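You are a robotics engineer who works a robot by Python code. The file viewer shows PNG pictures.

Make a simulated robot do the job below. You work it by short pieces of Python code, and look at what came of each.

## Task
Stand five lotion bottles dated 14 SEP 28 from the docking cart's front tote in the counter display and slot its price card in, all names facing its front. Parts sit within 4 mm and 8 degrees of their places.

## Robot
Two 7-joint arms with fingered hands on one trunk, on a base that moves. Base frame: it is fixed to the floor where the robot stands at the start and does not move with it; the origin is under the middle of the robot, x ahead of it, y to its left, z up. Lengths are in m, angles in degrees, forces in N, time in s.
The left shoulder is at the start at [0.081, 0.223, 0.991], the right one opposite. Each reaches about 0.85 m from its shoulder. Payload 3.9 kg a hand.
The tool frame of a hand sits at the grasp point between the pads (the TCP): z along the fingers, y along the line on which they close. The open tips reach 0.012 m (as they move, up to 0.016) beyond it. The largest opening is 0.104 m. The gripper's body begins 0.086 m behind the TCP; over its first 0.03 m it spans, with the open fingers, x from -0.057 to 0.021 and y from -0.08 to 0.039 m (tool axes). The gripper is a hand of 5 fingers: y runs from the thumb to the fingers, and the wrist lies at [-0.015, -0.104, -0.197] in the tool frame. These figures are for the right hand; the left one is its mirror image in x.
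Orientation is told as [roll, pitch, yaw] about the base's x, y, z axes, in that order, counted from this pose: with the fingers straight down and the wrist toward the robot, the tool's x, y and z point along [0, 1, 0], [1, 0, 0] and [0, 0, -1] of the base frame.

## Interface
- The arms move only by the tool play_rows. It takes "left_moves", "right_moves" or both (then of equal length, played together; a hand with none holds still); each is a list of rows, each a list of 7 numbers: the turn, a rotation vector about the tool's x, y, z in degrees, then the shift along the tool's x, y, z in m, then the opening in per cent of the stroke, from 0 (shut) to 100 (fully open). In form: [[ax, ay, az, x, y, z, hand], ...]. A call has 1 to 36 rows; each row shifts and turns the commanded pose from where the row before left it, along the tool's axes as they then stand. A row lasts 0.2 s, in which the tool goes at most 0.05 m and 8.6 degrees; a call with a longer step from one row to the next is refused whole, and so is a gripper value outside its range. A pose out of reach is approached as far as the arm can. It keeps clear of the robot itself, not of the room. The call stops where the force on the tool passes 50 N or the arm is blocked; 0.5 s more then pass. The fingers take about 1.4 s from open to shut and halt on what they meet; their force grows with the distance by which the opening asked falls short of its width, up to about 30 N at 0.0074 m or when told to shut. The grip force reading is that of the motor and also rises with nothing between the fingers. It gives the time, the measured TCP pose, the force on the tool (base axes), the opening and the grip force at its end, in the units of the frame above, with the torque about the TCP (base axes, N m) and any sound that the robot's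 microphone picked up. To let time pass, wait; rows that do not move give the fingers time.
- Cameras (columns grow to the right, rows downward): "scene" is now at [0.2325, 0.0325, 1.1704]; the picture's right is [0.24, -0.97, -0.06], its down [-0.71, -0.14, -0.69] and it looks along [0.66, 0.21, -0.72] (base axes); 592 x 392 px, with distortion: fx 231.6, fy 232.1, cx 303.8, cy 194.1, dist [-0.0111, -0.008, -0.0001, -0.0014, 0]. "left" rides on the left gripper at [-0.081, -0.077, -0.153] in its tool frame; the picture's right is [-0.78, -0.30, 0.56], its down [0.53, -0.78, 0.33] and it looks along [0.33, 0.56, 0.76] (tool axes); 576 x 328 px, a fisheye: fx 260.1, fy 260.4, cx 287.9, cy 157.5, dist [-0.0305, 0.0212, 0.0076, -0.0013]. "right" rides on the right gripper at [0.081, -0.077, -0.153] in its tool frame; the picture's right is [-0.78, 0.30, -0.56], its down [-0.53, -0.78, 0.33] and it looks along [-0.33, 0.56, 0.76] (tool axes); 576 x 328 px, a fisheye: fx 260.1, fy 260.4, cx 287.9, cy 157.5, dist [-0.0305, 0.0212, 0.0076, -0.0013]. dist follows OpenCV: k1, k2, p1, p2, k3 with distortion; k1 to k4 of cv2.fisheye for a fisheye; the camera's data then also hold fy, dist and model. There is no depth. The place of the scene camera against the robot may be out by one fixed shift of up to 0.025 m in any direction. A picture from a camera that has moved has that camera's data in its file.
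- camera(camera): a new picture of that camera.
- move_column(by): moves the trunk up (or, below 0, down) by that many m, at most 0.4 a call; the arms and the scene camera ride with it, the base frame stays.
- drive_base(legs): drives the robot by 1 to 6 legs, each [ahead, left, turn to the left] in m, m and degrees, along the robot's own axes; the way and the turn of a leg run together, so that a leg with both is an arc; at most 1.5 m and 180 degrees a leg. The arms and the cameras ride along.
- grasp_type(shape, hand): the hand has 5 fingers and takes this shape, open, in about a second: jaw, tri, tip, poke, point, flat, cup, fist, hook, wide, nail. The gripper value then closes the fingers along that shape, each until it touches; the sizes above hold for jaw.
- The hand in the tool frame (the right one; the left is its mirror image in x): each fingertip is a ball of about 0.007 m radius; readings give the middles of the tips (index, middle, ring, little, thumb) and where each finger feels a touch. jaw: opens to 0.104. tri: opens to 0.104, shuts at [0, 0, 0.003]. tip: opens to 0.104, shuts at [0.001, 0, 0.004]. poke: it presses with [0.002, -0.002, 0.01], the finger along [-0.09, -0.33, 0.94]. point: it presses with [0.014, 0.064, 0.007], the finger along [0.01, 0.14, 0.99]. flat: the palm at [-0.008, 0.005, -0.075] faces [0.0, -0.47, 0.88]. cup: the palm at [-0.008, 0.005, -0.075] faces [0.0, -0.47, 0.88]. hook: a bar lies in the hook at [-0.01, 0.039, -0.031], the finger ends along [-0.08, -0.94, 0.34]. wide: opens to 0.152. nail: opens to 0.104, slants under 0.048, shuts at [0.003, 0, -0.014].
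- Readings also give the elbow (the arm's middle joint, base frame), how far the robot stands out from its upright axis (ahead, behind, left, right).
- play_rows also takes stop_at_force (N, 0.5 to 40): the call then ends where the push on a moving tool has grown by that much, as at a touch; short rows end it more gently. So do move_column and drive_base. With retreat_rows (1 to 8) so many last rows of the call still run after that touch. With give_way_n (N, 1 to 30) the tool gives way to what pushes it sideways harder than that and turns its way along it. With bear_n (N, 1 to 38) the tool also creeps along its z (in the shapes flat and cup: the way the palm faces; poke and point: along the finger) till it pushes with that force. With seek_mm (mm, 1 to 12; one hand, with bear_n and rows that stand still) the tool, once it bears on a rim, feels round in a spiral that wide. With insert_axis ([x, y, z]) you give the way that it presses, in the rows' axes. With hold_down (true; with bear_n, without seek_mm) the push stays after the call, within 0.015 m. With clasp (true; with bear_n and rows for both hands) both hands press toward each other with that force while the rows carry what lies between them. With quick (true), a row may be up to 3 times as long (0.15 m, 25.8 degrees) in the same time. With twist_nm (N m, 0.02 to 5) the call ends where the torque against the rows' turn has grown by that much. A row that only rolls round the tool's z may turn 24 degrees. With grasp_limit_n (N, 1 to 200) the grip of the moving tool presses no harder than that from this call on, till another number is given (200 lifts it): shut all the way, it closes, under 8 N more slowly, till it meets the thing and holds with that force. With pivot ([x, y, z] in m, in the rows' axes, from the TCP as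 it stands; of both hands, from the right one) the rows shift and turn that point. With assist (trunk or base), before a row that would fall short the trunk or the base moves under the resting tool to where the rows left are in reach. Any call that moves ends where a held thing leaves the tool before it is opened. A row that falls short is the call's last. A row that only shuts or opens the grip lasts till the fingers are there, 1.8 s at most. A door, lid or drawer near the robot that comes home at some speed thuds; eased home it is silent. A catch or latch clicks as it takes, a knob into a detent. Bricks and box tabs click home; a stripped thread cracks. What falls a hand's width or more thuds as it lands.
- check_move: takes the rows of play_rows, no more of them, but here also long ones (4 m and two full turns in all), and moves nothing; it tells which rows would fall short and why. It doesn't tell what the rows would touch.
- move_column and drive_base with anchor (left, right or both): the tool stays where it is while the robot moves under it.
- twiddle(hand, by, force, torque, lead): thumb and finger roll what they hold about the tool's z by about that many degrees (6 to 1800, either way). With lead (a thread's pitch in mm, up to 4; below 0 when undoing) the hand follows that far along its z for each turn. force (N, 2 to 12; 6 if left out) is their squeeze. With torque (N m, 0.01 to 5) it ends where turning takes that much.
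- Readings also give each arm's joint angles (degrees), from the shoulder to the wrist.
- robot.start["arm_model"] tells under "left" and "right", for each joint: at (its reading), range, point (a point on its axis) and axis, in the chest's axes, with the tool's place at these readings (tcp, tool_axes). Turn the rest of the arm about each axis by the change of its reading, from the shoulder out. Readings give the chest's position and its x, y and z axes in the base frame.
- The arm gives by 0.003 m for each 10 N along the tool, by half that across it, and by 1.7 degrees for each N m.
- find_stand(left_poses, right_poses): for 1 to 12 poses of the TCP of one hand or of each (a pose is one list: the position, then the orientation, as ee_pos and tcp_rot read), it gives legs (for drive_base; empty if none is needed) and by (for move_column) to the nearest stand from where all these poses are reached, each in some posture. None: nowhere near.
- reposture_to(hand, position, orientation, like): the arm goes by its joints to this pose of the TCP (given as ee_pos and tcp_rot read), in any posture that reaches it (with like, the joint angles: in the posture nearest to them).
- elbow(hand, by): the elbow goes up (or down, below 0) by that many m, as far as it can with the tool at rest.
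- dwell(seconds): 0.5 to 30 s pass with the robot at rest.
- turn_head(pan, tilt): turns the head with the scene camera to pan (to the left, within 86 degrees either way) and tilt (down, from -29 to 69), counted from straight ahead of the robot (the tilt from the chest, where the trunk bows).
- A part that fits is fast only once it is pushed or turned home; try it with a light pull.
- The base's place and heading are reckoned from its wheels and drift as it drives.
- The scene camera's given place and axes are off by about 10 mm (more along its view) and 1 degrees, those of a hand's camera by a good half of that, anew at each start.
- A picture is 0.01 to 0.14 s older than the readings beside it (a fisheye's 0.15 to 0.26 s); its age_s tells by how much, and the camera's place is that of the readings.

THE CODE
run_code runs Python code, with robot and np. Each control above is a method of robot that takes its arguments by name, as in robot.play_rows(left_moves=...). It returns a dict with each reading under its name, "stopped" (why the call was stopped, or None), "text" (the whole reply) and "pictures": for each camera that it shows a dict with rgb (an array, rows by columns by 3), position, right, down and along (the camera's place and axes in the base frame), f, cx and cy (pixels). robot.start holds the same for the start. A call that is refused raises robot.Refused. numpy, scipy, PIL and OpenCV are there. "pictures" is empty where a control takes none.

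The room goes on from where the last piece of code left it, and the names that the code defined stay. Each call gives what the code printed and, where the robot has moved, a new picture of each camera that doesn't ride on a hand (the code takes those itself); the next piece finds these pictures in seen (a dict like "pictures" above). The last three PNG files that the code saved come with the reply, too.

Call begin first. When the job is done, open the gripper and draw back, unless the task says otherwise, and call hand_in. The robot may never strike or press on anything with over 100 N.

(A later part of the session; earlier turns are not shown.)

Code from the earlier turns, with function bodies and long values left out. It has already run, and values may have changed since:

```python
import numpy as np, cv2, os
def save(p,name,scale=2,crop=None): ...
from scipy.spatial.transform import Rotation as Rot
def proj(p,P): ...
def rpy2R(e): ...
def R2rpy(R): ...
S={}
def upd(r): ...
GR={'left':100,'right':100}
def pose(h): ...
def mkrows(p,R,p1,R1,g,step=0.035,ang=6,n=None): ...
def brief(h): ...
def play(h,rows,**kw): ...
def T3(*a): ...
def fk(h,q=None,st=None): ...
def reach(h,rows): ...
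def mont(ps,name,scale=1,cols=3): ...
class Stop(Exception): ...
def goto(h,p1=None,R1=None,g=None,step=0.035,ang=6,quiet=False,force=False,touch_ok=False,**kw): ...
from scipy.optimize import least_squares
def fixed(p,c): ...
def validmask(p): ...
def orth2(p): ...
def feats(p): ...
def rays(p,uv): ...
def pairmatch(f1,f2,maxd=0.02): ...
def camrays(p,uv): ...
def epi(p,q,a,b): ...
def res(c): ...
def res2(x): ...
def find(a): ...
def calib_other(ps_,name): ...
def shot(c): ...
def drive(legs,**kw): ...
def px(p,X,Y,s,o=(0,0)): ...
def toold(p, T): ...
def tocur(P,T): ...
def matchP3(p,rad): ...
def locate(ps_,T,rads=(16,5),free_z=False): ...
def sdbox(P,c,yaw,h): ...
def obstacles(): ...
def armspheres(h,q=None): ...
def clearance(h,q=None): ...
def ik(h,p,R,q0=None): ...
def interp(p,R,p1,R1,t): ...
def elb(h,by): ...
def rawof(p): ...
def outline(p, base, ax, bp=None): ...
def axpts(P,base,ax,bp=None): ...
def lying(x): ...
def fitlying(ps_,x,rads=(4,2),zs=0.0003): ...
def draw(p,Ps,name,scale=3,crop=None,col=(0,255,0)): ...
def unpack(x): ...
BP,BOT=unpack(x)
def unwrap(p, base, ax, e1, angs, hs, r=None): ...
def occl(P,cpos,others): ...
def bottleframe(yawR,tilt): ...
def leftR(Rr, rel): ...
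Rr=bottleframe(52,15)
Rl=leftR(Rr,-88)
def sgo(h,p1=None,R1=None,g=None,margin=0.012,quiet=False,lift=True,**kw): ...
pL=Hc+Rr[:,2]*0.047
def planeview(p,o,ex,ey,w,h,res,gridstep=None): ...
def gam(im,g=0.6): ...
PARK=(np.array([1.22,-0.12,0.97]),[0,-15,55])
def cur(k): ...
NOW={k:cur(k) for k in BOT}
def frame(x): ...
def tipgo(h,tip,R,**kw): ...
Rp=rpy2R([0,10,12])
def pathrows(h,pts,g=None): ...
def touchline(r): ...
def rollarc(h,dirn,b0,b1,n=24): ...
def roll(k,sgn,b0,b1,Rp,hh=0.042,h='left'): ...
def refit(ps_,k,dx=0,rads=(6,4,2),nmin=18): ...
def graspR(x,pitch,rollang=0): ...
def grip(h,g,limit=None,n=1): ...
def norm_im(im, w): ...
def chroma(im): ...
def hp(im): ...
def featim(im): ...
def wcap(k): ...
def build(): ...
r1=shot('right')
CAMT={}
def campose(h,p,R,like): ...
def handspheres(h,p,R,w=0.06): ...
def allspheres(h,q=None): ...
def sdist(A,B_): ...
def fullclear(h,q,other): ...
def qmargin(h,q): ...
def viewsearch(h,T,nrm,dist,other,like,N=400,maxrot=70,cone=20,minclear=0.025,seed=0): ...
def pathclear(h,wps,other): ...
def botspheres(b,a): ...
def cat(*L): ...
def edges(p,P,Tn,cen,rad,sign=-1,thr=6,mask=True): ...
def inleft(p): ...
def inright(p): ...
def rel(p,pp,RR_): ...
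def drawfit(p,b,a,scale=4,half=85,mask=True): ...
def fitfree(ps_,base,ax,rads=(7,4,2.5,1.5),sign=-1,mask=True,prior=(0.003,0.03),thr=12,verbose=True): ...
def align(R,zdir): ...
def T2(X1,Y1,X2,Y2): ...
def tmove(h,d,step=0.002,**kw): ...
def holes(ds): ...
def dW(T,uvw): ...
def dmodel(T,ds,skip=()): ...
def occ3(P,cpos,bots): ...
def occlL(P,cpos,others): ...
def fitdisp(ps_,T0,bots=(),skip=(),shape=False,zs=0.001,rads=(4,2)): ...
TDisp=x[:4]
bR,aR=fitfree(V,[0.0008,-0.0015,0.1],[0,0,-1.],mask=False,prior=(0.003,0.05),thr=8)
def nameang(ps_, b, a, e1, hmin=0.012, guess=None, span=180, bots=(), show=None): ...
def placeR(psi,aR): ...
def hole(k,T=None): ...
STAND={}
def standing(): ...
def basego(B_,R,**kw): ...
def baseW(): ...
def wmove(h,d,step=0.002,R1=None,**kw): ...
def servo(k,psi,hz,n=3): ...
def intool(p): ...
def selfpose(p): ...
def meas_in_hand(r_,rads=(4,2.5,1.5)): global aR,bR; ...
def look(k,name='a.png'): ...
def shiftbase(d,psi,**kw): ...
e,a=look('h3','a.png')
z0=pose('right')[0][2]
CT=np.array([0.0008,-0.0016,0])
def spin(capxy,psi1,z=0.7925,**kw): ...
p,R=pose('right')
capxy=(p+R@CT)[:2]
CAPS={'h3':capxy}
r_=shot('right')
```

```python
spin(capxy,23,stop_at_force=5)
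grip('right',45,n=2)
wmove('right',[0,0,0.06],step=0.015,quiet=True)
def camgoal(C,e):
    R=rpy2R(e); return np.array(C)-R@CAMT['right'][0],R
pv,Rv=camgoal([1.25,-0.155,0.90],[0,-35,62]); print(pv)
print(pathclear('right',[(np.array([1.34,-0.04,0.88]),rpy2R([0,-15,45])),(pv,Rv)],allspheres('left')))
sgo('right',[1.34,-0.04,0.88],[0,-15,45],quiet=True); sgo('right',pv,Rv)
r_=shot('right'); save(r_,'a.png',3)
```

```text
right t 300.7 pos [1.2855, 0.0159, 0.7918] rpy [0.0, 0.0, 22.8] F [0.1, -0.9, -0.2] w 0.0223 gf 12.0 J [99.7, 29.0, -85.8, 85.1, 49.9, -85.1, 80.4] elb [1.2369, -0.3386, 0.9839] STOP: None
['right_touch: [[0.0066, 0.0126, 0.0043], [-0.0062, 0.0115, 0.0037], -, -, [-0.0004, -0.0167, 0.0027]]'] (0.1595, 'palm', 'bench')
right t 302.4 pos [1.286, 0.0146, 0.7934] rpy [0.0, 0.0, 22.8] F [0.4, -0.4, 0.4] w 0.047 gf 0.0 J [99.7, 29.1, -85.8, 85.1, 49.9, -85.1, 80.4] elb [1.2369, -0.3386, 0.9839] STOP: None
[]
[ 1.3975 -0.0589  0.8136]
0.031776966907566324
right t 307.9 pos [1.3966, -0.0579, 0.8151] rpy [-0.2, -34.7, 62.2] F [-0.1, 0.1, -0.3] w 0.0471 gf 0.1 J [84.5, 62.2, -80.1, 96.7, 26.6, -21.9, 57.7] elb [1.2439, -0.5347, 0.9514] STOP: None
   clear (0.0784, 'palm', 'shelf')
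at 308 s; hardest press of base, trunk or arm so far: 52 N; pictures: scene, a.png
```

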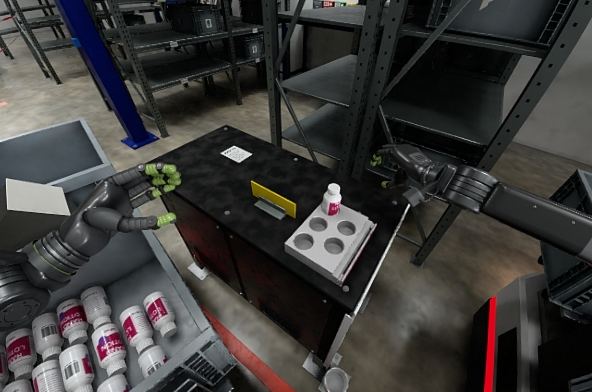

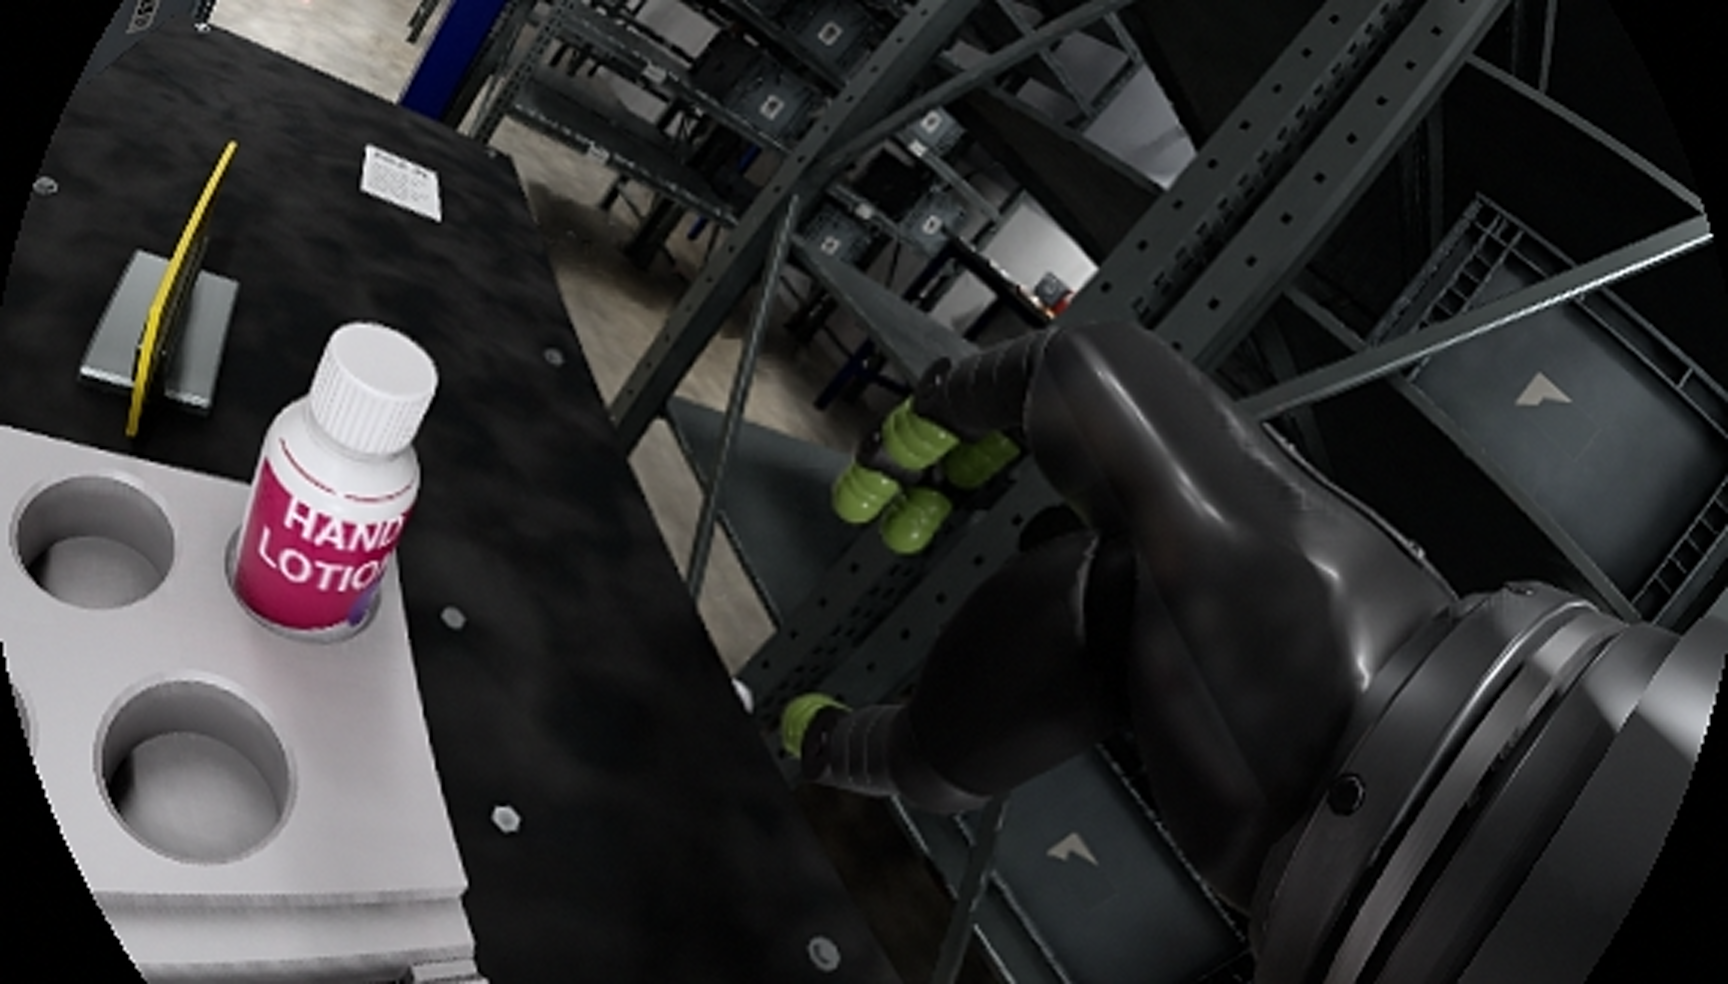

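```python
def fitstand(p,b0,others=(),rads=(3,2,1.2)):
    x=np.array(b0,float); up=np.array([0,0,1.]); k=p['f']/np.linalg.norm(p['position']-x-[0,0,0.06])/1000; p['minb']=60
    for rad in rads:
        P,Tn=outline(p,x,up); e,nn,ok=edges(p,P,Tn,axpts(P,x,up),max(2,rad*k),sign=0,thr=8); ok&=(P[:,2]-x[2]>0.03)&~occ3(P,p['position'],others)
        s=least_squares(lambda x:np.r_[((proj(p,outline(p,x,up)[0])-e)*nn).sum(1)[ok]/k,(x-b0)/0.003*0.3],x,loss='soft_l1',f_scale=0.4,x_scale=0.01); x=s.x
    return x,int(ok.sum()),np.median(abs(s.fun))
def checknames(p,ks=None,show=None):
    T=fitdisp([p],TDisp,bots=standing(),skip=list(STAND),zs=0.001); fr=np.array([np.sin(TDisp[3]),-np.cos(TDisp[3]),0]); out={}; ims=[]
    for k in ks or STAND:
        oth=[(v,np.array([0,0,1.])) for j,v in STAND.items() if j!=k]; b0=hole(k,T)-[0,0,0.024]
        b,n_,m=fitstand(p,b0,oth); ang,c=nameang([p],b,np.array([0,0,1.]),fr,hmin=0.029,bots=oth,show=show); out[k]=ang
        print(k,'off well centre mm',((b-b0)*1000).round(1),'edges',n_,round(m,2),'NAME ANGLE',round(ang,1),'cost',round(c,3)); ims.append(drawfit(p,b,np.array([0,0,1.]),4,70))
    mont(ims,'c.png',1,3); return out
checknames(r_,show='b.png')
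```

```text
disp [1.217  0.0059 0.7185] 4.31 [] n 63 res 0.24
h3 off well centre mm [ 0.6  4.6 -4.5] edges 23 0.09 NAME ANGLE 6.6 cost 0.206
at 308 s; hardest press of base, trunk or arm so far: 52 N; pictures: b.png, c.png
```

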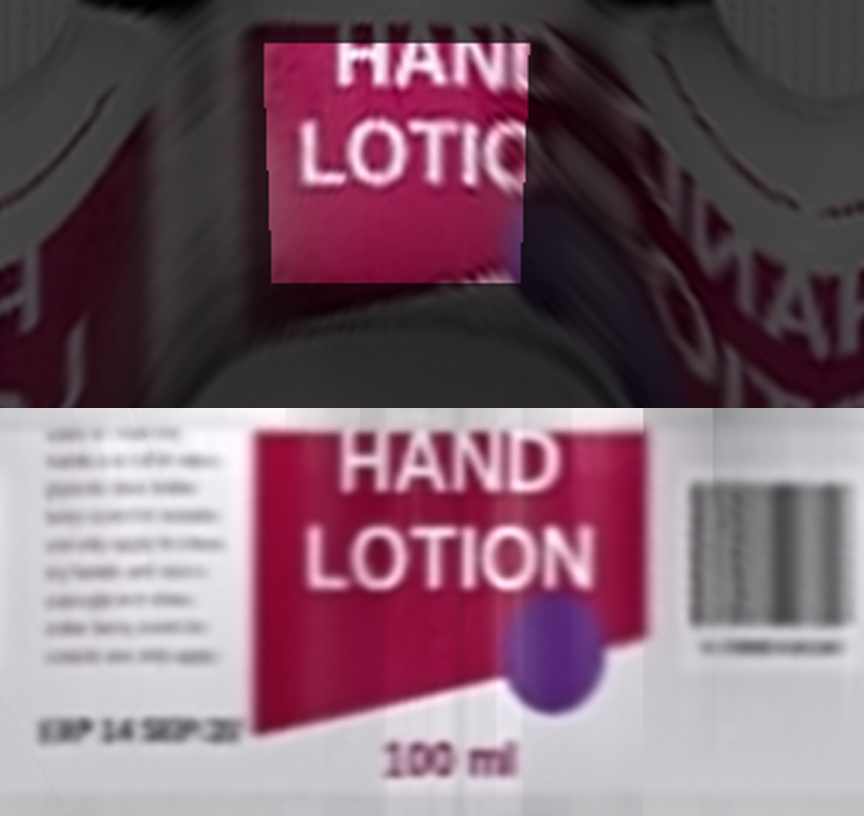

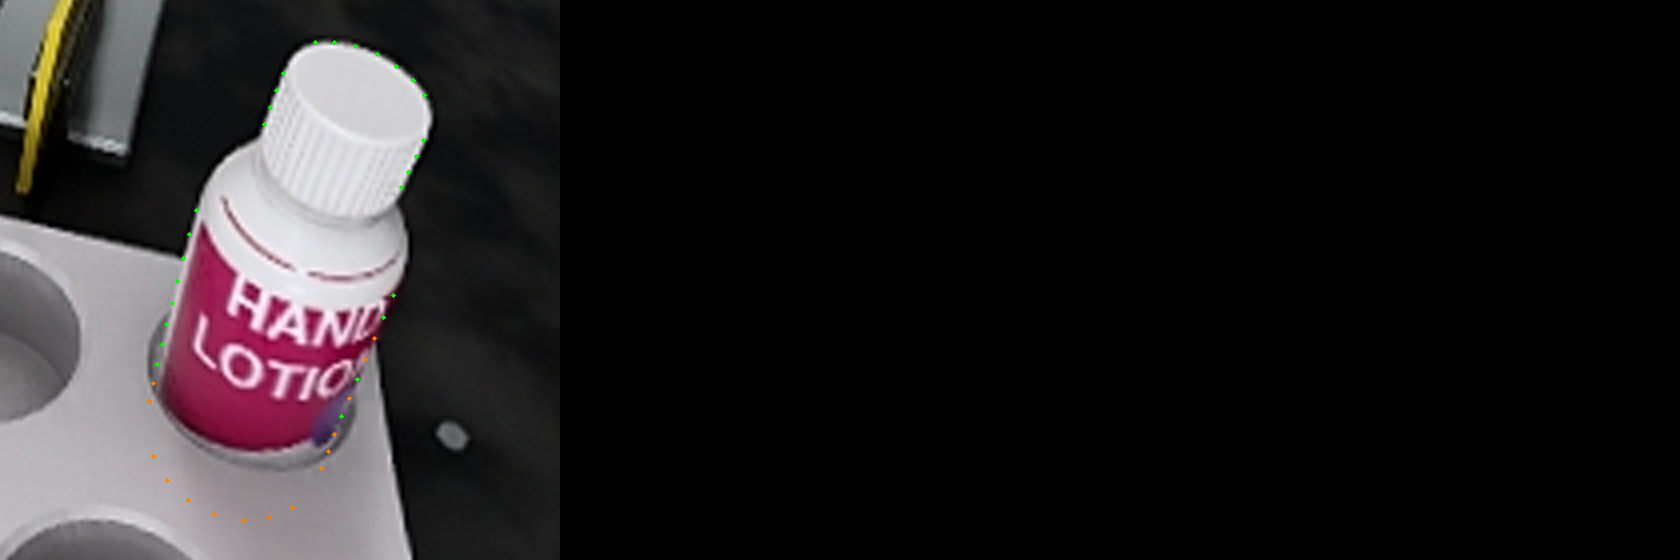

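```python
def turnbottle(k,dang,psi0=None):
    capxy=CAPS[k]; psi0=60-dang/2 if psi0 is None else psi0; R=rpy2R([0,0,psi0]); p=np.r_[capxy,0.7925]-R@CT
    sgo('right',p+[0,0,0.06],R,g=42,quiet=True); sgo('right',p+[0,0,0.02],R,step=0.01,quiet=True)
    goto('right',p,R,step=0.003,stop_at_force=3,quiet=True)
    grip('right',0,12,n=4)
    spin(capxy,psi0+dang,stop_at_force=5)
    grip('right',42,n=2); wmove('right',[0,0,0.06],step=0.015,quiet=True)
MID=(np.array([1.34,-0.05,0.885]),rpy2R([0,-15,58]))
def frontview(C,e=[0,-35,62]):
    pv,Rv=camgoal(C,e); c=pathclear('right',[MID,(pv,Rv)][1:],allspheres('left'))
    sgo('right',*MID,quiet=True); c=pathclear('right',[(pv,Rv)],allspheres('left')); print('path clear',c)
    if c<0.012: raise Stop('view path')
    sgo('right',pv,Rv,quiet=True); return shot('right')
sgo('right',*MID,quiet=True)
turnbottle('h3',-6.5)
r_=frontview([1.27,-0.155,0.89],[0,-35,70]); checknames(r_,show='b.png'); save(r_,'a.png',2)
```

```text
right t 315.4 pos [1.2841, 0.0139, 0.794] rpy [0.1, 0.1, 63.5] F [-0.1, -0.5, -0.8] w 0.0233 gf 9.7 J [104.6, 38.0, -93.1, 86.0, 69.3, -56.4, 37.9] elb [1.2511, -0.3921, 1.003] STOP: None
['right_touch: [[0.0058, 0.014, 0.0041], [-0.008, 0.0131, 0.0041], -, -, [0.0013, -0.0153, 0.0032]]']
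right t 316.2 pos [1.287, 0.0164, 0.7932] rpy [0.0, -0.3, 57.0] F [-1.3, -0.7, 1.9] w 0.0238 gf 11.9 J [104.7, 36.9, -93.5, 86.4, 64.8, -59.4, 46.9] elb [1.2549, -0.384, 1.0054] STOP: None
['right_touch: [[0.0064, 0.0151, 0.0021], [-0.0083, 0.0139, 0.0047], -, -, [0.0016, -0.0154, 0.0029]]'] (0.159, 'palm', 'shelf')
right t 317.8 pos [1.2875, 0.017, 0.7921] rpy [0.0, -0.4, 57.0] F [-0.1, -0.4, -1.0] w 0.0436 gf 0.1 J [104.7, 36.9, -93.6, 86.6, 64.6, -59.3, 47.0] elb [1.2549, -0.384, 1.0054] STOP: None
[]
path clear 0.03646142262723349
disp [1.2172 0.0084 0.7183] 4.12 [] n 68 res 0.27
h3 off well centre mm [-0.5  4.2 -4.1] edges 24 0.18 NAME ANGLE -2.0 cost 0.255
at 322 s; hardest press of base, trunk or arm so far: 52 N; pictures: scene, b.png, c.png, a.png
```

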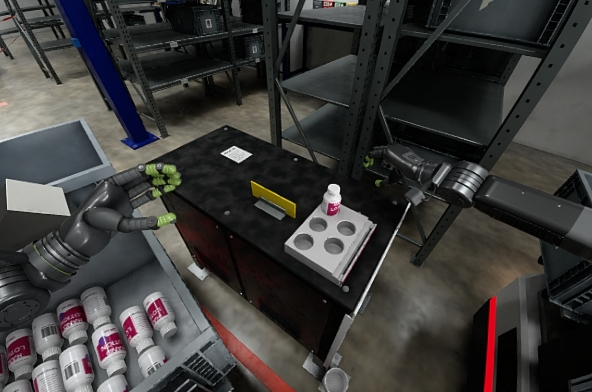

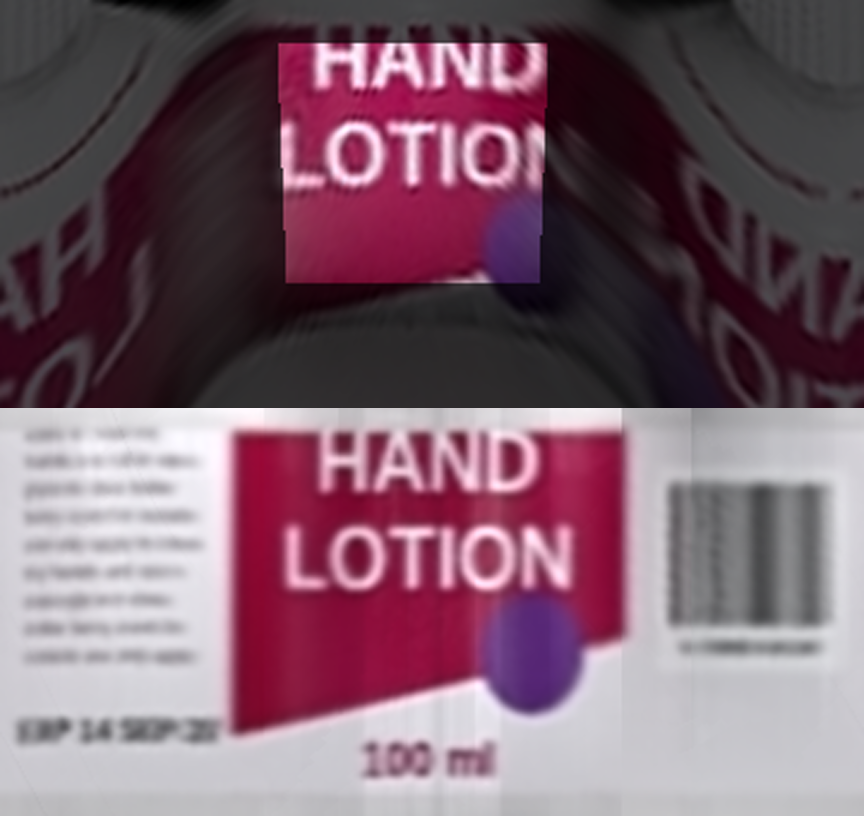

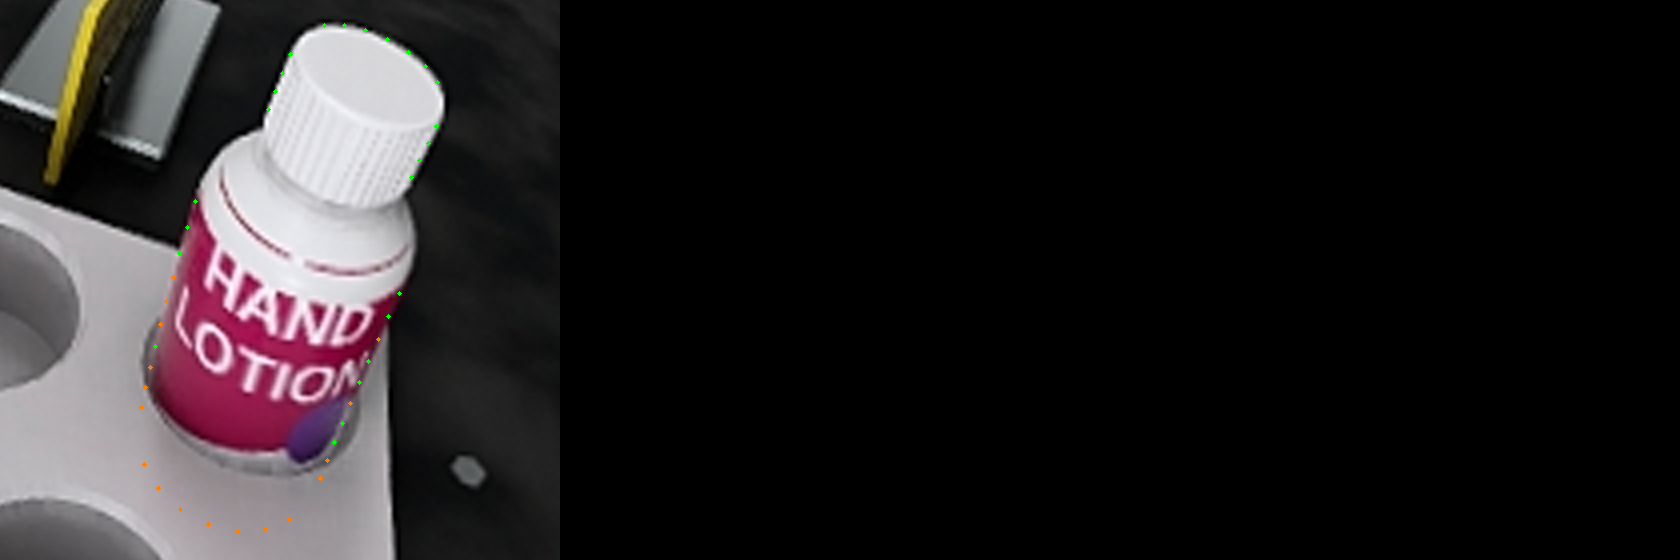

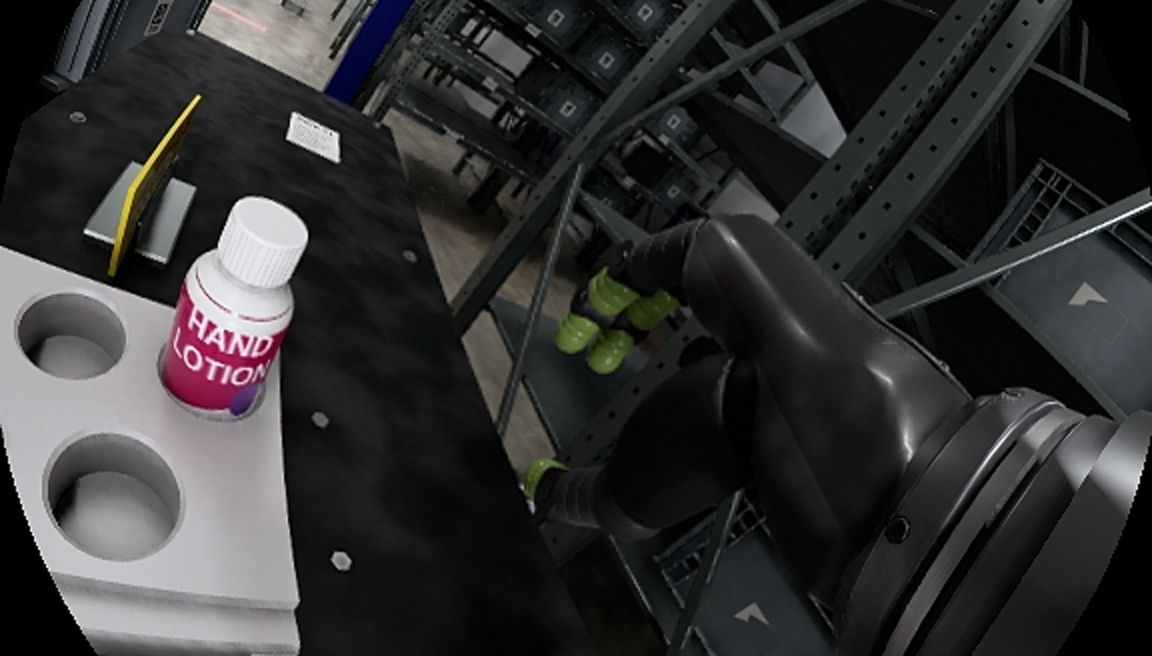

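```python
sgo('right',*MID,quiet=True); sgo('right',*PARK,quiet=True)
NOW.pop('B1')
def left_to_tote():
    sgo('left',[0.92,0.14,0.95],Rl,quiet=True); sgo('left',[0.74,0.20,0.92],[0,-10,5])
left_to_tote()
upd(robot.grasp_type(shape='poke',hand='left')); upd(robot.dwell(seconds=1.0)); print(S['left_fingertips'])
upd(robot.turn_head(pan=55,tilt=42))
sgo('left',[0.56,0.24,0.70],Rp)
l1=shot('left')
for k in('B2','B3'): x=refit([l1],k)
roll('B2',-1,-23,24,Rp)
l1=shot('left'); NOW['B2']=refit([l1],'B2',-0.024); refit([l1],'B3')
draw(l1,[outline(l1,*lying(v))[0] for k,v in NOW.items()],'a.png',2);
```

```text
left t 332.6 pos [0.7393, 0.1996, 0.9205] rpy [0.2, -9.8, 5.0] F [0.7, 0.2, -0.7] w 0.0704 gf 0.0 J [81.7, 100.4, -52.6, 117.0, -60.6, 58.9, 154.3] elb [0.3459, 0.0486, 1.0286] STOP: None
   clear (0.1631, 'palm', 'mast')
[[-0.0028, 0.0, 0.0024], [0.008, -0.0039, -0.0469], [0.0248, -0.007, -0.055], [0.0374, -0.0076, -0.0622], [-0.0062, -0.0042, -0.0416]]
left t 340.7 pos [0.56, 0.2403, 0.7001] rpy [0.0, 9.9, 12.1] F [-0.6, -0.5, 1.4] w 0.0 gf 0.0 J [73.1, 107.6, -86.3, 104.5, -63.8, 43.9, 128.0] elb [0.329, 0.0208, 1.0468] STOP: None
   clear (0.0874, 'palm', 'wall_back')
B2 at [0.5666 0.2709] yaw -6.1 moved [-0.0024 -0.0007] res 0.36 inliers 34
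B3 at [0.6238 0.2638] yaw -6.6 moved [-0.0026 -0.0008] res 0.23 inliers 33
left t 345.0 pos [0.5757, 0.2324, 0.619] rpy [-0.1, 10.0, 12.1] F [0.6, 0.7, 0.6] w 0.0 gf 0.0 J [67.3, 99.2, -93.6, 100.6, -63.1, 30.6, 125.3] elb [0.3532, 0.0569, 1.0236] STOP: stopped in row 10 (left hand): the force on the tool changed by as much as was asked; the commanded pose now lies on the row's line, as far along as the tool got
['left_touch: [[-0.0009, -0.0026, 0.01], -, -, -, -]']
left t 351.7 pos [0.5267, 0.2361, 0.6199] rpy [-0.1, 10.0, 12.1] F [-0.4, 0.4, -0.2] w 0.0 gf 0.0 J [68.9, 102.6, -97.9, 96.0, -50.9, 32.6, 109.9] elb [0.343, 0.0422, 1.0348] STOP: None
[] d 0.02482220862154533
B2 at [0.5471 0.2766] yaw -5.8 moved [-0.0219  0.005 ] res 0.24 inliers 32
B3 at [0.6304 0.2663] yaw -7.0 moved [0.004  0.0016] res 0.26 inliers 32
at 356 s; hardest press of base, trunk or arm so far: 52 N; pictures: scene, a.png
```

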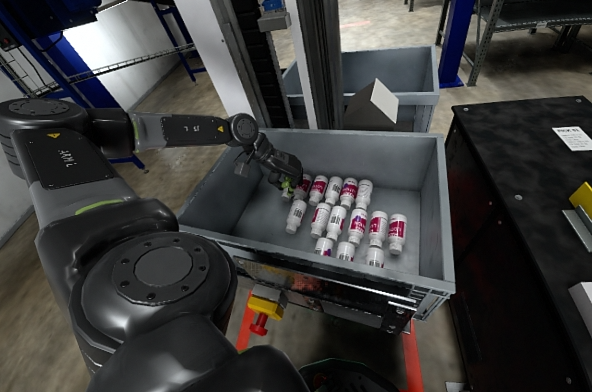

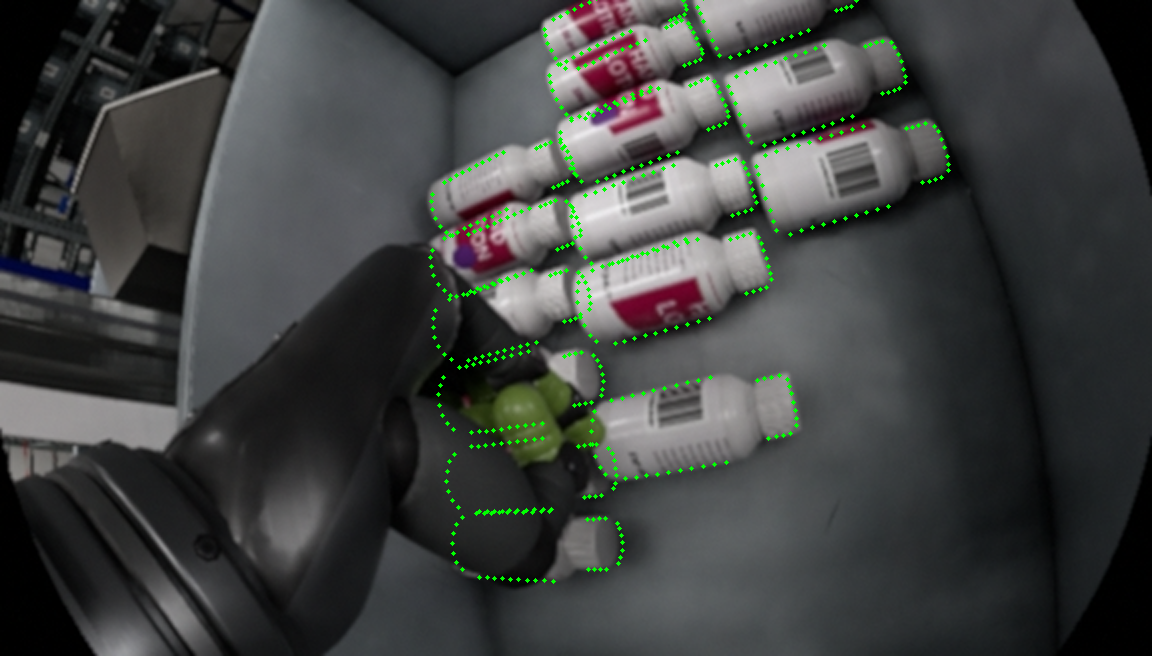

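```python
def refrel(ps_,k,refs):
    x=refit(ps_,k); ds=[]
    for j in refs:
        try: ds.append((refit(ps_,j)-NOW[j])[:2])
        except Stop: pass
    d=np.mean(ds,0) if ds else np.zeros(2); x[:2]-=d; print('  ->',k,x,'picture offset',d); return x
NOW['B2']=refrel([l1],'B2',['B3','B4','C1'])
def pregrasp(k,pitch,hh=0.054,g=56,rollang=0):
    p,R=pose('left'); sgo('left',[p[0],p[1],max(p[2],0.72)],R,quiet=True)
    upd(robot.grasp_type(shape='jaw',hand='left')); GR['left']=g
    Rg=graspR(NOW[k],pitch,rollang); b,a,far=frame(NOW[k]); pg=b+a*hh-Rg[:,2]*0.002
    sgo('left',pg+[0,0,0.09],Rg,g=g,quiet=True); sgo('left',pg+[0,0,0.04],Rg); upd(robot.dwell(seconds=0.5))
    l2=shot('left'); x=refit([l2],k)
    draw(l2,[outline(l2,*lying(v))[0] for v in NOW.values()],'a.png',2); return pg,Rg
def dograsp(pg,Rg,away=(0,0)):
    r=sgo('left',pg,Rg,step=0.005,stop_at_force=3,margin=0.005); print(touchline(r))
    grip('left',0,14,n=4)
    p,R=pose('left'); r=goto('left',p+[away[0],away[1],0.03],R,step=0.005); print(touchline(r))
    l2=shot('left'); draw(l2,[outline(l2,*lying(v))[0] for v in NOW.values()],'b.png',2)
pg,Rg=pregrasp('B2',0)
dograsp(pg,Rg,(0,-0.003))
```

```text
B2 at [0.547  0.2766] yaw -5.7 moved [-0. -0.] res 0.22 inliers 32
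B3 at [0.6304 0.2663] yaw -7.0 moved [0.004  0.0016] res 0.26 inliers 32
B4 at [0.6813 0.2566] yaw -9.2 moved [0.0047 0.0012] res 0.26 inliers 30
C1 at [0.6512 0.1444] yaw -7.9 moved [0.0034 0.0011] res 0.34 inliers 22
  -> B2 [ 0.543   0.2753 -0.1001  0.5881] picture offset [0.004  0.0013]
left t 357.0 pos [0.5436, 0.2317, 0.7215] rpy [-0.1, 10.0, 12.1] F [0.6, -0.1, 0.1] w 0.0 gf 0.0 J [68.8, 111.5, -82.0, 105.5, -59.6, 45.3, 124.7] elb [0.3243, 0.0043, 1.0679] STOP: None
left t 360.6 pos [0.5386, 0.2223, 0.6299] rpy [-0.1, 0.1, -5.7] F [-0.4, -0.4, 0.2] w 0.0575 gf 0.0 J [80.2, 102.6, -107.8, 91.3, -34.4, 45.4, 78.8] elb [0.3374, 0.0391, 1.0229] STOP: None
   clear (0.0484, 'wrist', 'wall_near')
B2 at [0.5482 0.2741] yaw -6.4 moved [ 0.0052 -0.0012] res 0.17 inliers 16
Traceback (most recent call last):
  File "code64", line 21, in <module>
    pg,Rg=pregrasp('B2',0)
          ~~~~~~~~^^^^^^^^
  File "code64", line 14, in pregrasp
    l2=shot('left'); x=refit([l2],k)
                       ~~~~~^^^^^^^^
  File "code38", line 11, in refit
    if sc<nmin: raise Stop('poor fit')
                ^^^^^^^^^^^^^^^^^^^^^^
Stop: poor fit
at 361 s; hardest press of base, trunk or arm so far: 52 N; pictures: scene
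```

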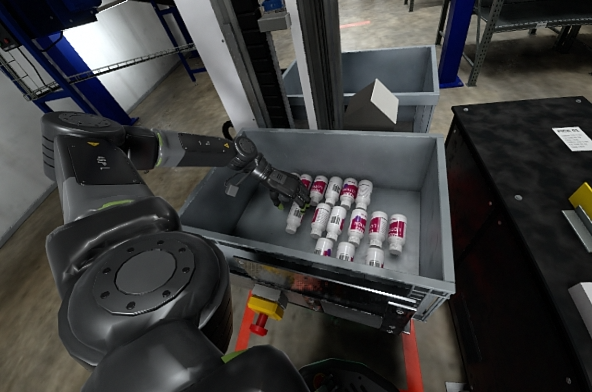

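```python
l2=shot('left'); x=refit([l2],'B2',nmin=10); refit([l2],'B3',nmin=8)
Rg=graspR(NOW['B2'],0); b,a,far=frame(NOW['B2']); pg=b+a*0.054-Rg[:,2]*0.002
tipsW=pg+np.array(S['left_fingertips'])@Rg.T
draw(l2,[outline(l2,*lying(v))[0] for v in NOW.values()]+[tipsW],'a.png',5,(180,60,420,320)); print(selfpose(l2)[0],pose('left')[0])
```

```text
B2 at [0.5482 0.274 ] yaw -6.5 moved [ 0.0052 -0.0013] res 0.22 inliers 19
B3 at [0.6194 0.2653] yaw -0.3 moved [-0.007   0.0006] res 0.23 inliers 11
[0.5376 0.222  0.63  ] [0.5384 0.2223 0.6301]
at 361 s; hardest press of base, trunk or arm so far: 52 N; pictures: a.png
```

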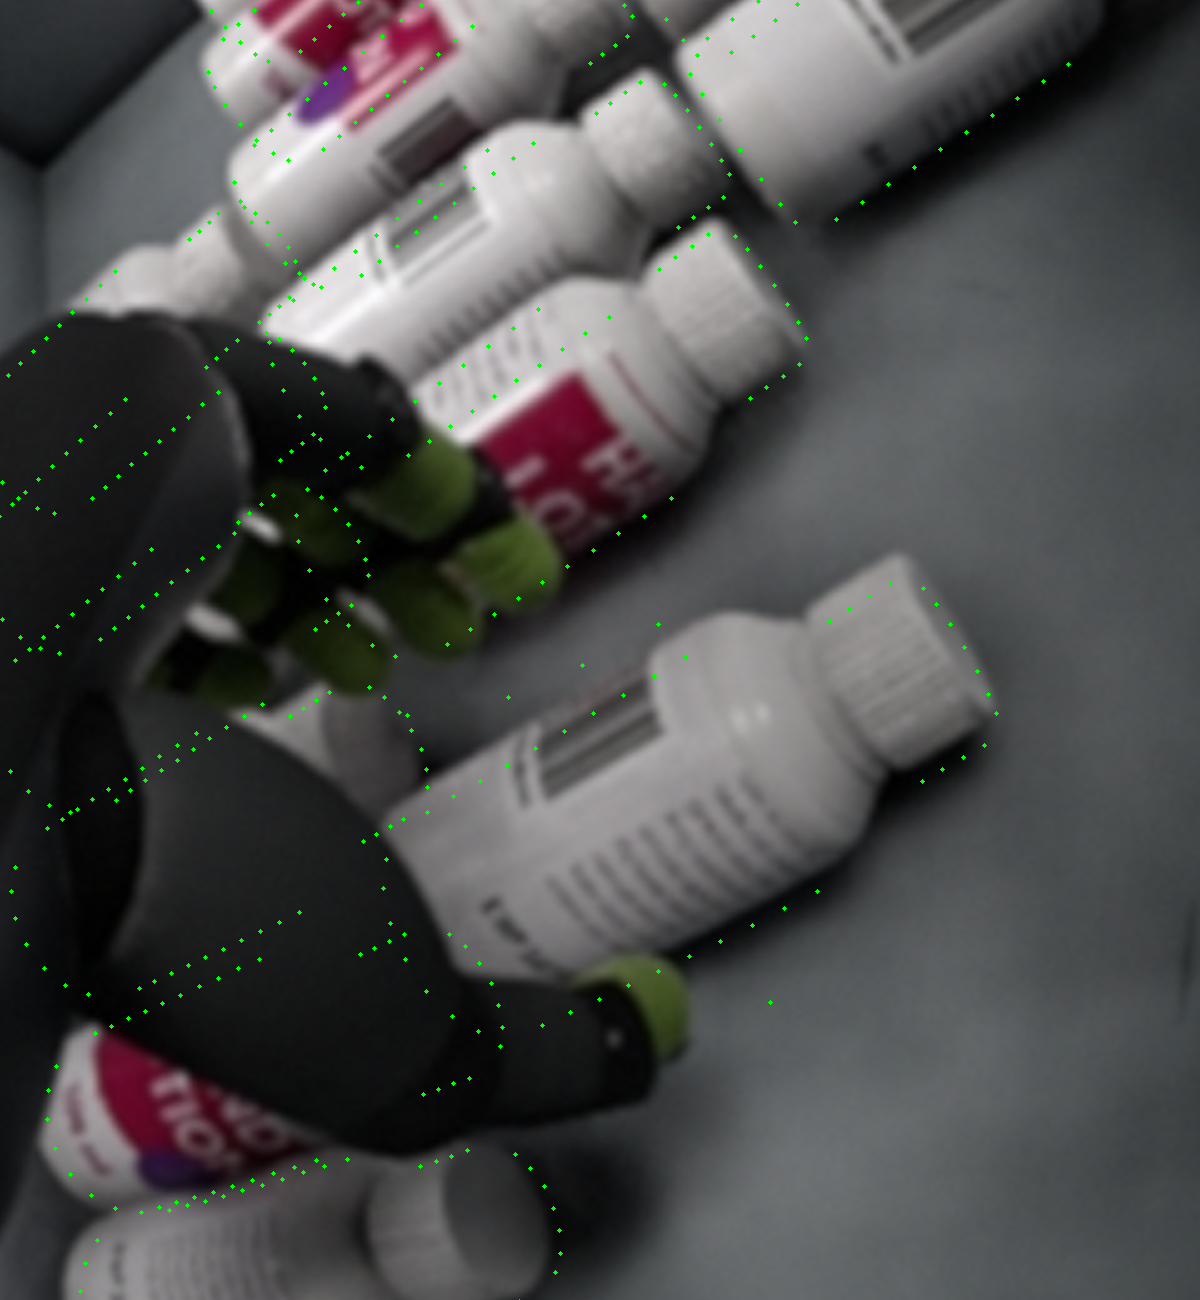

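```python
NOW['B2']=np.array([0.5468,0.2745,np.radians(-6.2),0.5881])
Rg=graspR(NOW['B2'],0); b,a,far=frame(NOW['B2']); pg=b+a*0.054-Rg[:,2]*0.002
sgo('left',pg+[0,0,0.035],Rg,quiet=True)
dograsp(pg,Rg,(0,-0.003))
```

```text
left t 363.7 pos [0.5378, 0.2215, 0.5884] rpy [0.4, -0.3, -6.3] F [-0.7, -0.1, 0.0] w 0.0575 gf 0.0 J [79.5, 97.1, -114.8, 86.7, -24.8, 41.4, 68.3] elb [0.3539, 0.0551, 1.0098] STOP: None
   clear (0.0414, 'wrist', 'wall_near')
[]
left t 365.5 pos [0.5379, 0.2213, 0.5885] rpy [0.3, -0.4, -6.2] F [0.6, -0.2, 0.0] w 0.0374 gf 14.3 J [79.5, 97.2, -114.8, 86.7, -24.8, 41.4, 68.4] elb [0.3539, 0.0551, 1.0098] STOP: None
['left_touch: [[-0.0065, 0.0223, 0.0037], [0.0115, 0.021, 0.0048], [0.027, 0.02, 0.0009], -, [-0.0004, -0.0228, 0.0033]]']
left t 367.2 pos [0.5397, 0.2183, 0.619] rpy [0.4, -0.4, -6.2] F [-0.5, 0.0, -1.0] w 0.0374 gf 14.0 J [78.5, 101.6, -108.7, 91.2, -31.4, 43.5, 75.2] elb [0.3394, 0.0369, 1.025] STOP: None
['left_touch: [[-0.0058, 0.0221, 0.0037], [0.0112, 0.0215, 0.0041], [0.0268, 0.0198, 0.0003], -, [0.0002, -0.0233, 0.0028]]']
at 367 s; hardest press of base, trunk or arm so far: 52 N; pictures: scene, b.png
```

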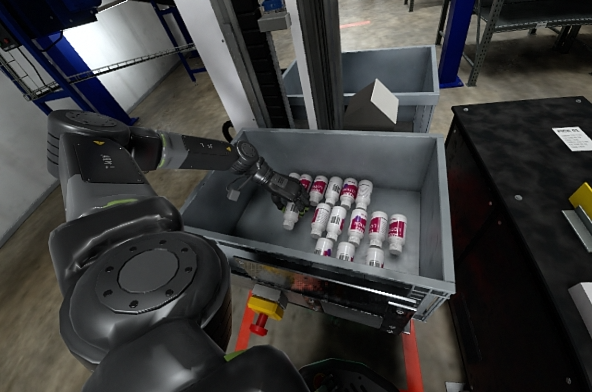

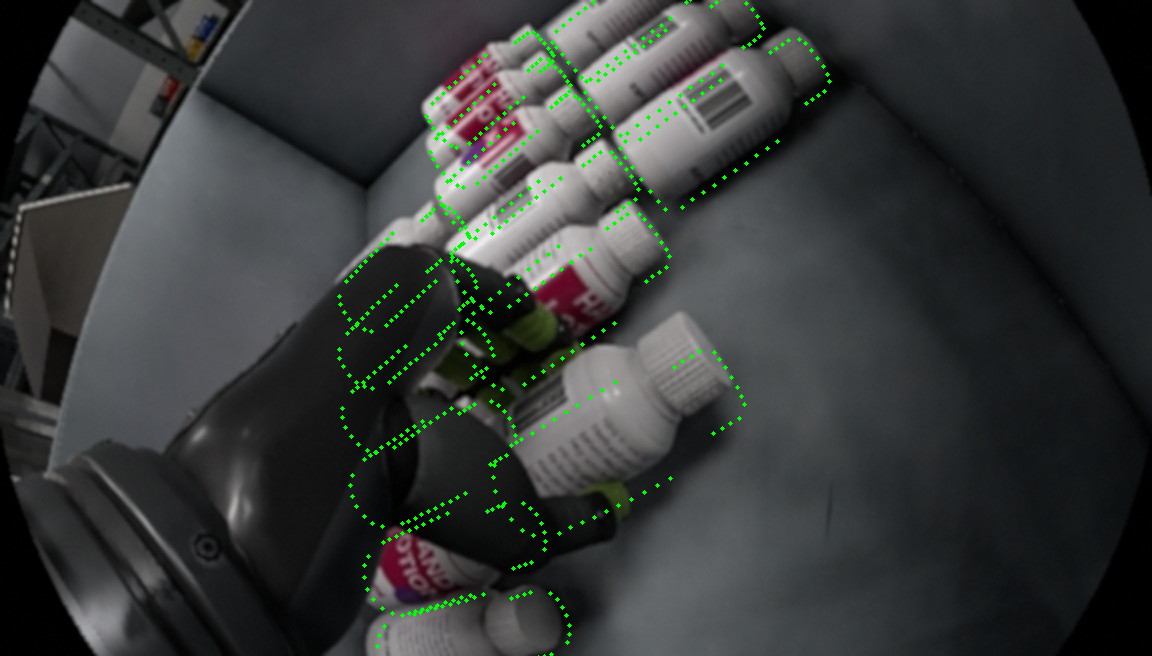

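```python
def carry():
    p,R=pose('left'); sgo('left',[max(p[0],0.53),min(p[1],0.22),0.77],R,step=0.025,quiet=True)
    sgo('left',[0.74,0.18,0.93],[0,-10,5],step=0.03,quiet=True); sgo('left',[0.92,0.13,0.97],Rl,step=0.03,quiet=True)
    r=sgo('left',pL+[0,0.02,0.07],Rl,step=0.03); print(touchline(r))
def readdate(name_rel,hh=0.054,dist=0.11):
    pl_,Rl_=pose('left'); b0=pl_+Rl_@np.array([hh,-0.002,0.0]); a0=-Rl_[:,0]
    nd=Rot.from_rotvec(a0*np.radians(name_rel-129+12)).apply(-Rl_[:,2]); Td=b0+a0*0.025+nd*BP['R']
    oth=cat(allspheres('left'),botspheres(b0,a0))
    res_=viewsearch('right',Td,nd,dist,oth,r1,maxrot=100,cone=28)
    for c,p,R,cl,q in res_:
        pc=pathclear('right',[(p,R)],oth); print(round(c,2),p,R2rpy(R),round(cl,3),q.round(),pc)
        if pc>0.025:
            sgo('right',p,R); r2=shot('right'); save(r2,'a.png',2.5); return r2
NOW.pop('B2'); carry(); upd(robot.turn_head(pan=5,tilt=25))
r2=readdate(196)
```

```text
left t 383.0 pos [1.0831, 0.0607, 0.9884] rpy [-90.3, -15.2, 54.1] F [-0.6, -0.5, -2.3] w 0.0373 gf 14.4 J [56.9, 42.0, -43.6, 117.4, 28.5, -16.8, 110.9] elb [0.5849, 0.1243, 0.835] STOP: None
   clear (0.0439, 'upper', 'wall_front')
['left_touch: [[-0.006, 0.0221, 0.0038], [0.0096, 0.0207, 0.0048], [0.0264, 0.0203, -0.0002], -, [-0.0004, -0.0225, 0.0032]]']
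0.91 [1.176  0.0542 0.9084] [ -7.8749 -44.1154  65.8272] 0.027 [102.  36. -95. 118.   4. -69.  85.] 0.0267854118502248
right t 386.7 pos [1.1772, 0.0545, 0.907] rpy [-8.0, -44.3, 66.2] F [0.0, 0.6, -0.4] w 0.0438 gf 0.0 J [100.5, 36.9, -93.3, 118.8, 3.6, -68.5, 84.3] elb [1.2476, -0.386, 0.9962] STOP: None
   clear (0.1817, 'cam', 'wall_far')
at 387 s; hardest press of base, trunk or arm so far: 52 N; pictures: scene, a.png
```

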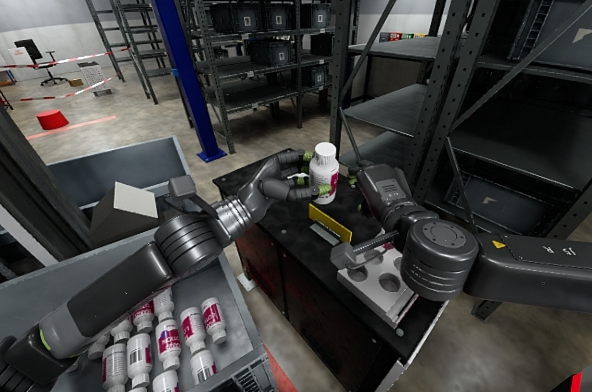

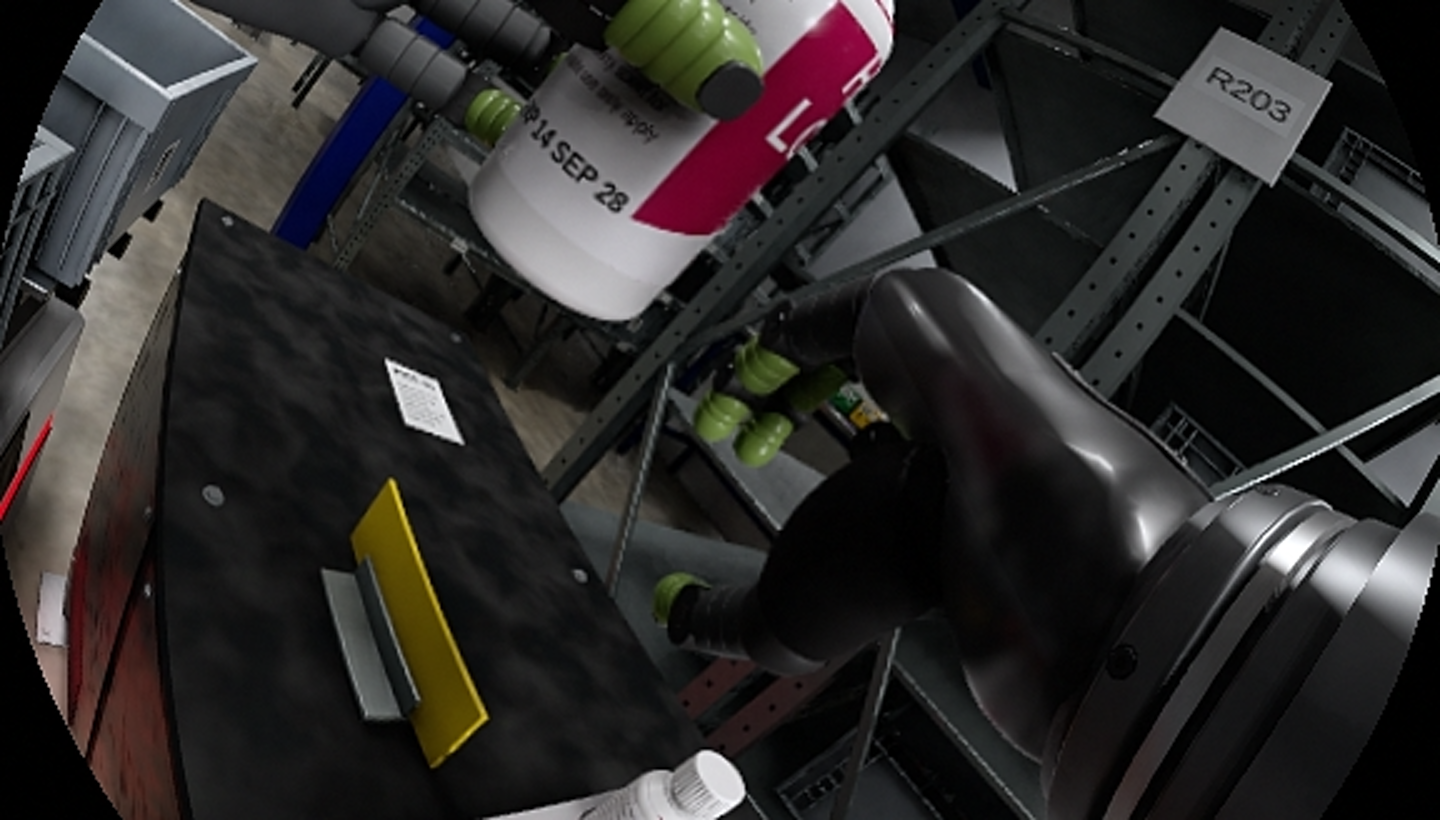

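```python
def captop(p,c0,a,rad=5):
    # fit the cap's top circle (far arc and sides) at the given depth along a
    p['minb']=50; e1=np.cross(a,[1.,0.2,0]); e1/=np.linalg.norm(e1); e2=np.cross(a,e1); x=np.zeros(2); sel=np.r_[20:28,35:42]
    for rd in(rad,3,2):
        B_=lambda x:c0+x[0]*e1+x[1]*e2-a*BP['L']
        P,Tn=outline(p,B_(x),a); e,nn,ok=edges(p,P,Tn,axpts(P,B_(x),a),rd*1.4,mask=False,thr=10); m=np.zeros(len(P),bool); m[sel]=True; ok&=m
        s=least_squares(lambda x:np.r_[((proj(p,outline(p,B_(x),a)[0])-e)*nn).sum(1)[ok],x/0.02],x,loss='soft_l1',f_scale=0.5,x_scale=0.01); x=s.x
    print('  cap fit',x,int(ok.sum()),round(np.median(abs(s.fun)),2)); return c0+x[0]*e1+x[1]*e2
def approach_cap(hh=0.054,Rr_=None,aL=np.array([-0.998,0.06,0.0])):
    Rr_=Rr if Rr_ is None else Rr_
    pl_,Rl_=pose('left'); aL=aL/np.linalg.norm(aL); top=pl_+Rl_@(np.array([hh,-0.0045,-0.001])+aL*0.105); aW=Rl_@aL; Rc=align(Rr_,-aW)
    sgo('right',top+aW*0.05,Rc,g=50,quiet=True); sgo('right',top+aW*0.018,Rc,step=0.01,quiet=True)
    r_=shot('right'); p,R=selfpose(r_); ct=captop(intool(r_),R.T@(top-p),R.T@aW); print('cap top in tool',ct)
    r=tmove('right',ct-np.array([0.0015,0.0005,-0.006]),step=0.003,stop_at_force=3)
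    r_=shot('right'); l_=shot('left'); ct=captop(intool(r_),np.array([0.0015,0.0005,-0.006]),R.T@aW); print('cap top in tool',ct)
    mont([drawfit(intool(r_),ct-R.T@aW*BP['L'],R.T@aW,5,80,False),cv2.resize(l_['rgb'][100:260,240:400],None,fx=5,fy=5,interpolation=cv2.INTER_CUBIC)],'a.png',1,2)
    return ct
sgo('right',[1.21,-0.05,0.99],[0,-25,55],quiet=True)
sgo('left',pL,Rl)
ct=approach_cap()
```

```text
left t 391.6 pos [1.0836, 0.038, 0.9202] rpy [-90.8, -14.6, 54.3] F [-0.1, 0.0, -1.3] w 0.0373 gf 13.7 J [53.4, 43.6, -54.3, 116.5, -22.5, -12.2, 157.2] elb [0.5695, 0.1199, 0.8258] STOP: None
   clear (0.0334, 'upper', 'wall_front')
  cap fit [-0.003   0.0004] 9 0.15
cap top in tool [0.0016 0.0038 0.0193]
right t 397.3 pos [1.0792, 0.0314, 0.963] rpy [-0.1, -11.1, 52.3] F [-0.8, 0.1, 0.0] w 0.0506 gf 0.2 J [123.0, 20.9, -86.3, 108.9, 63.0, -87.9, 82.7] elb [1.2058, -0.3128, 1.1081] STOP: None
  cap fit [-0.0009  0.0018] 11 0.22
cap top in tool [-0.0004  0.001  -0.006 ]
at 397 s; hardest press of base, trunk or arm so far: 52 N; pictures: scene, a.png
```

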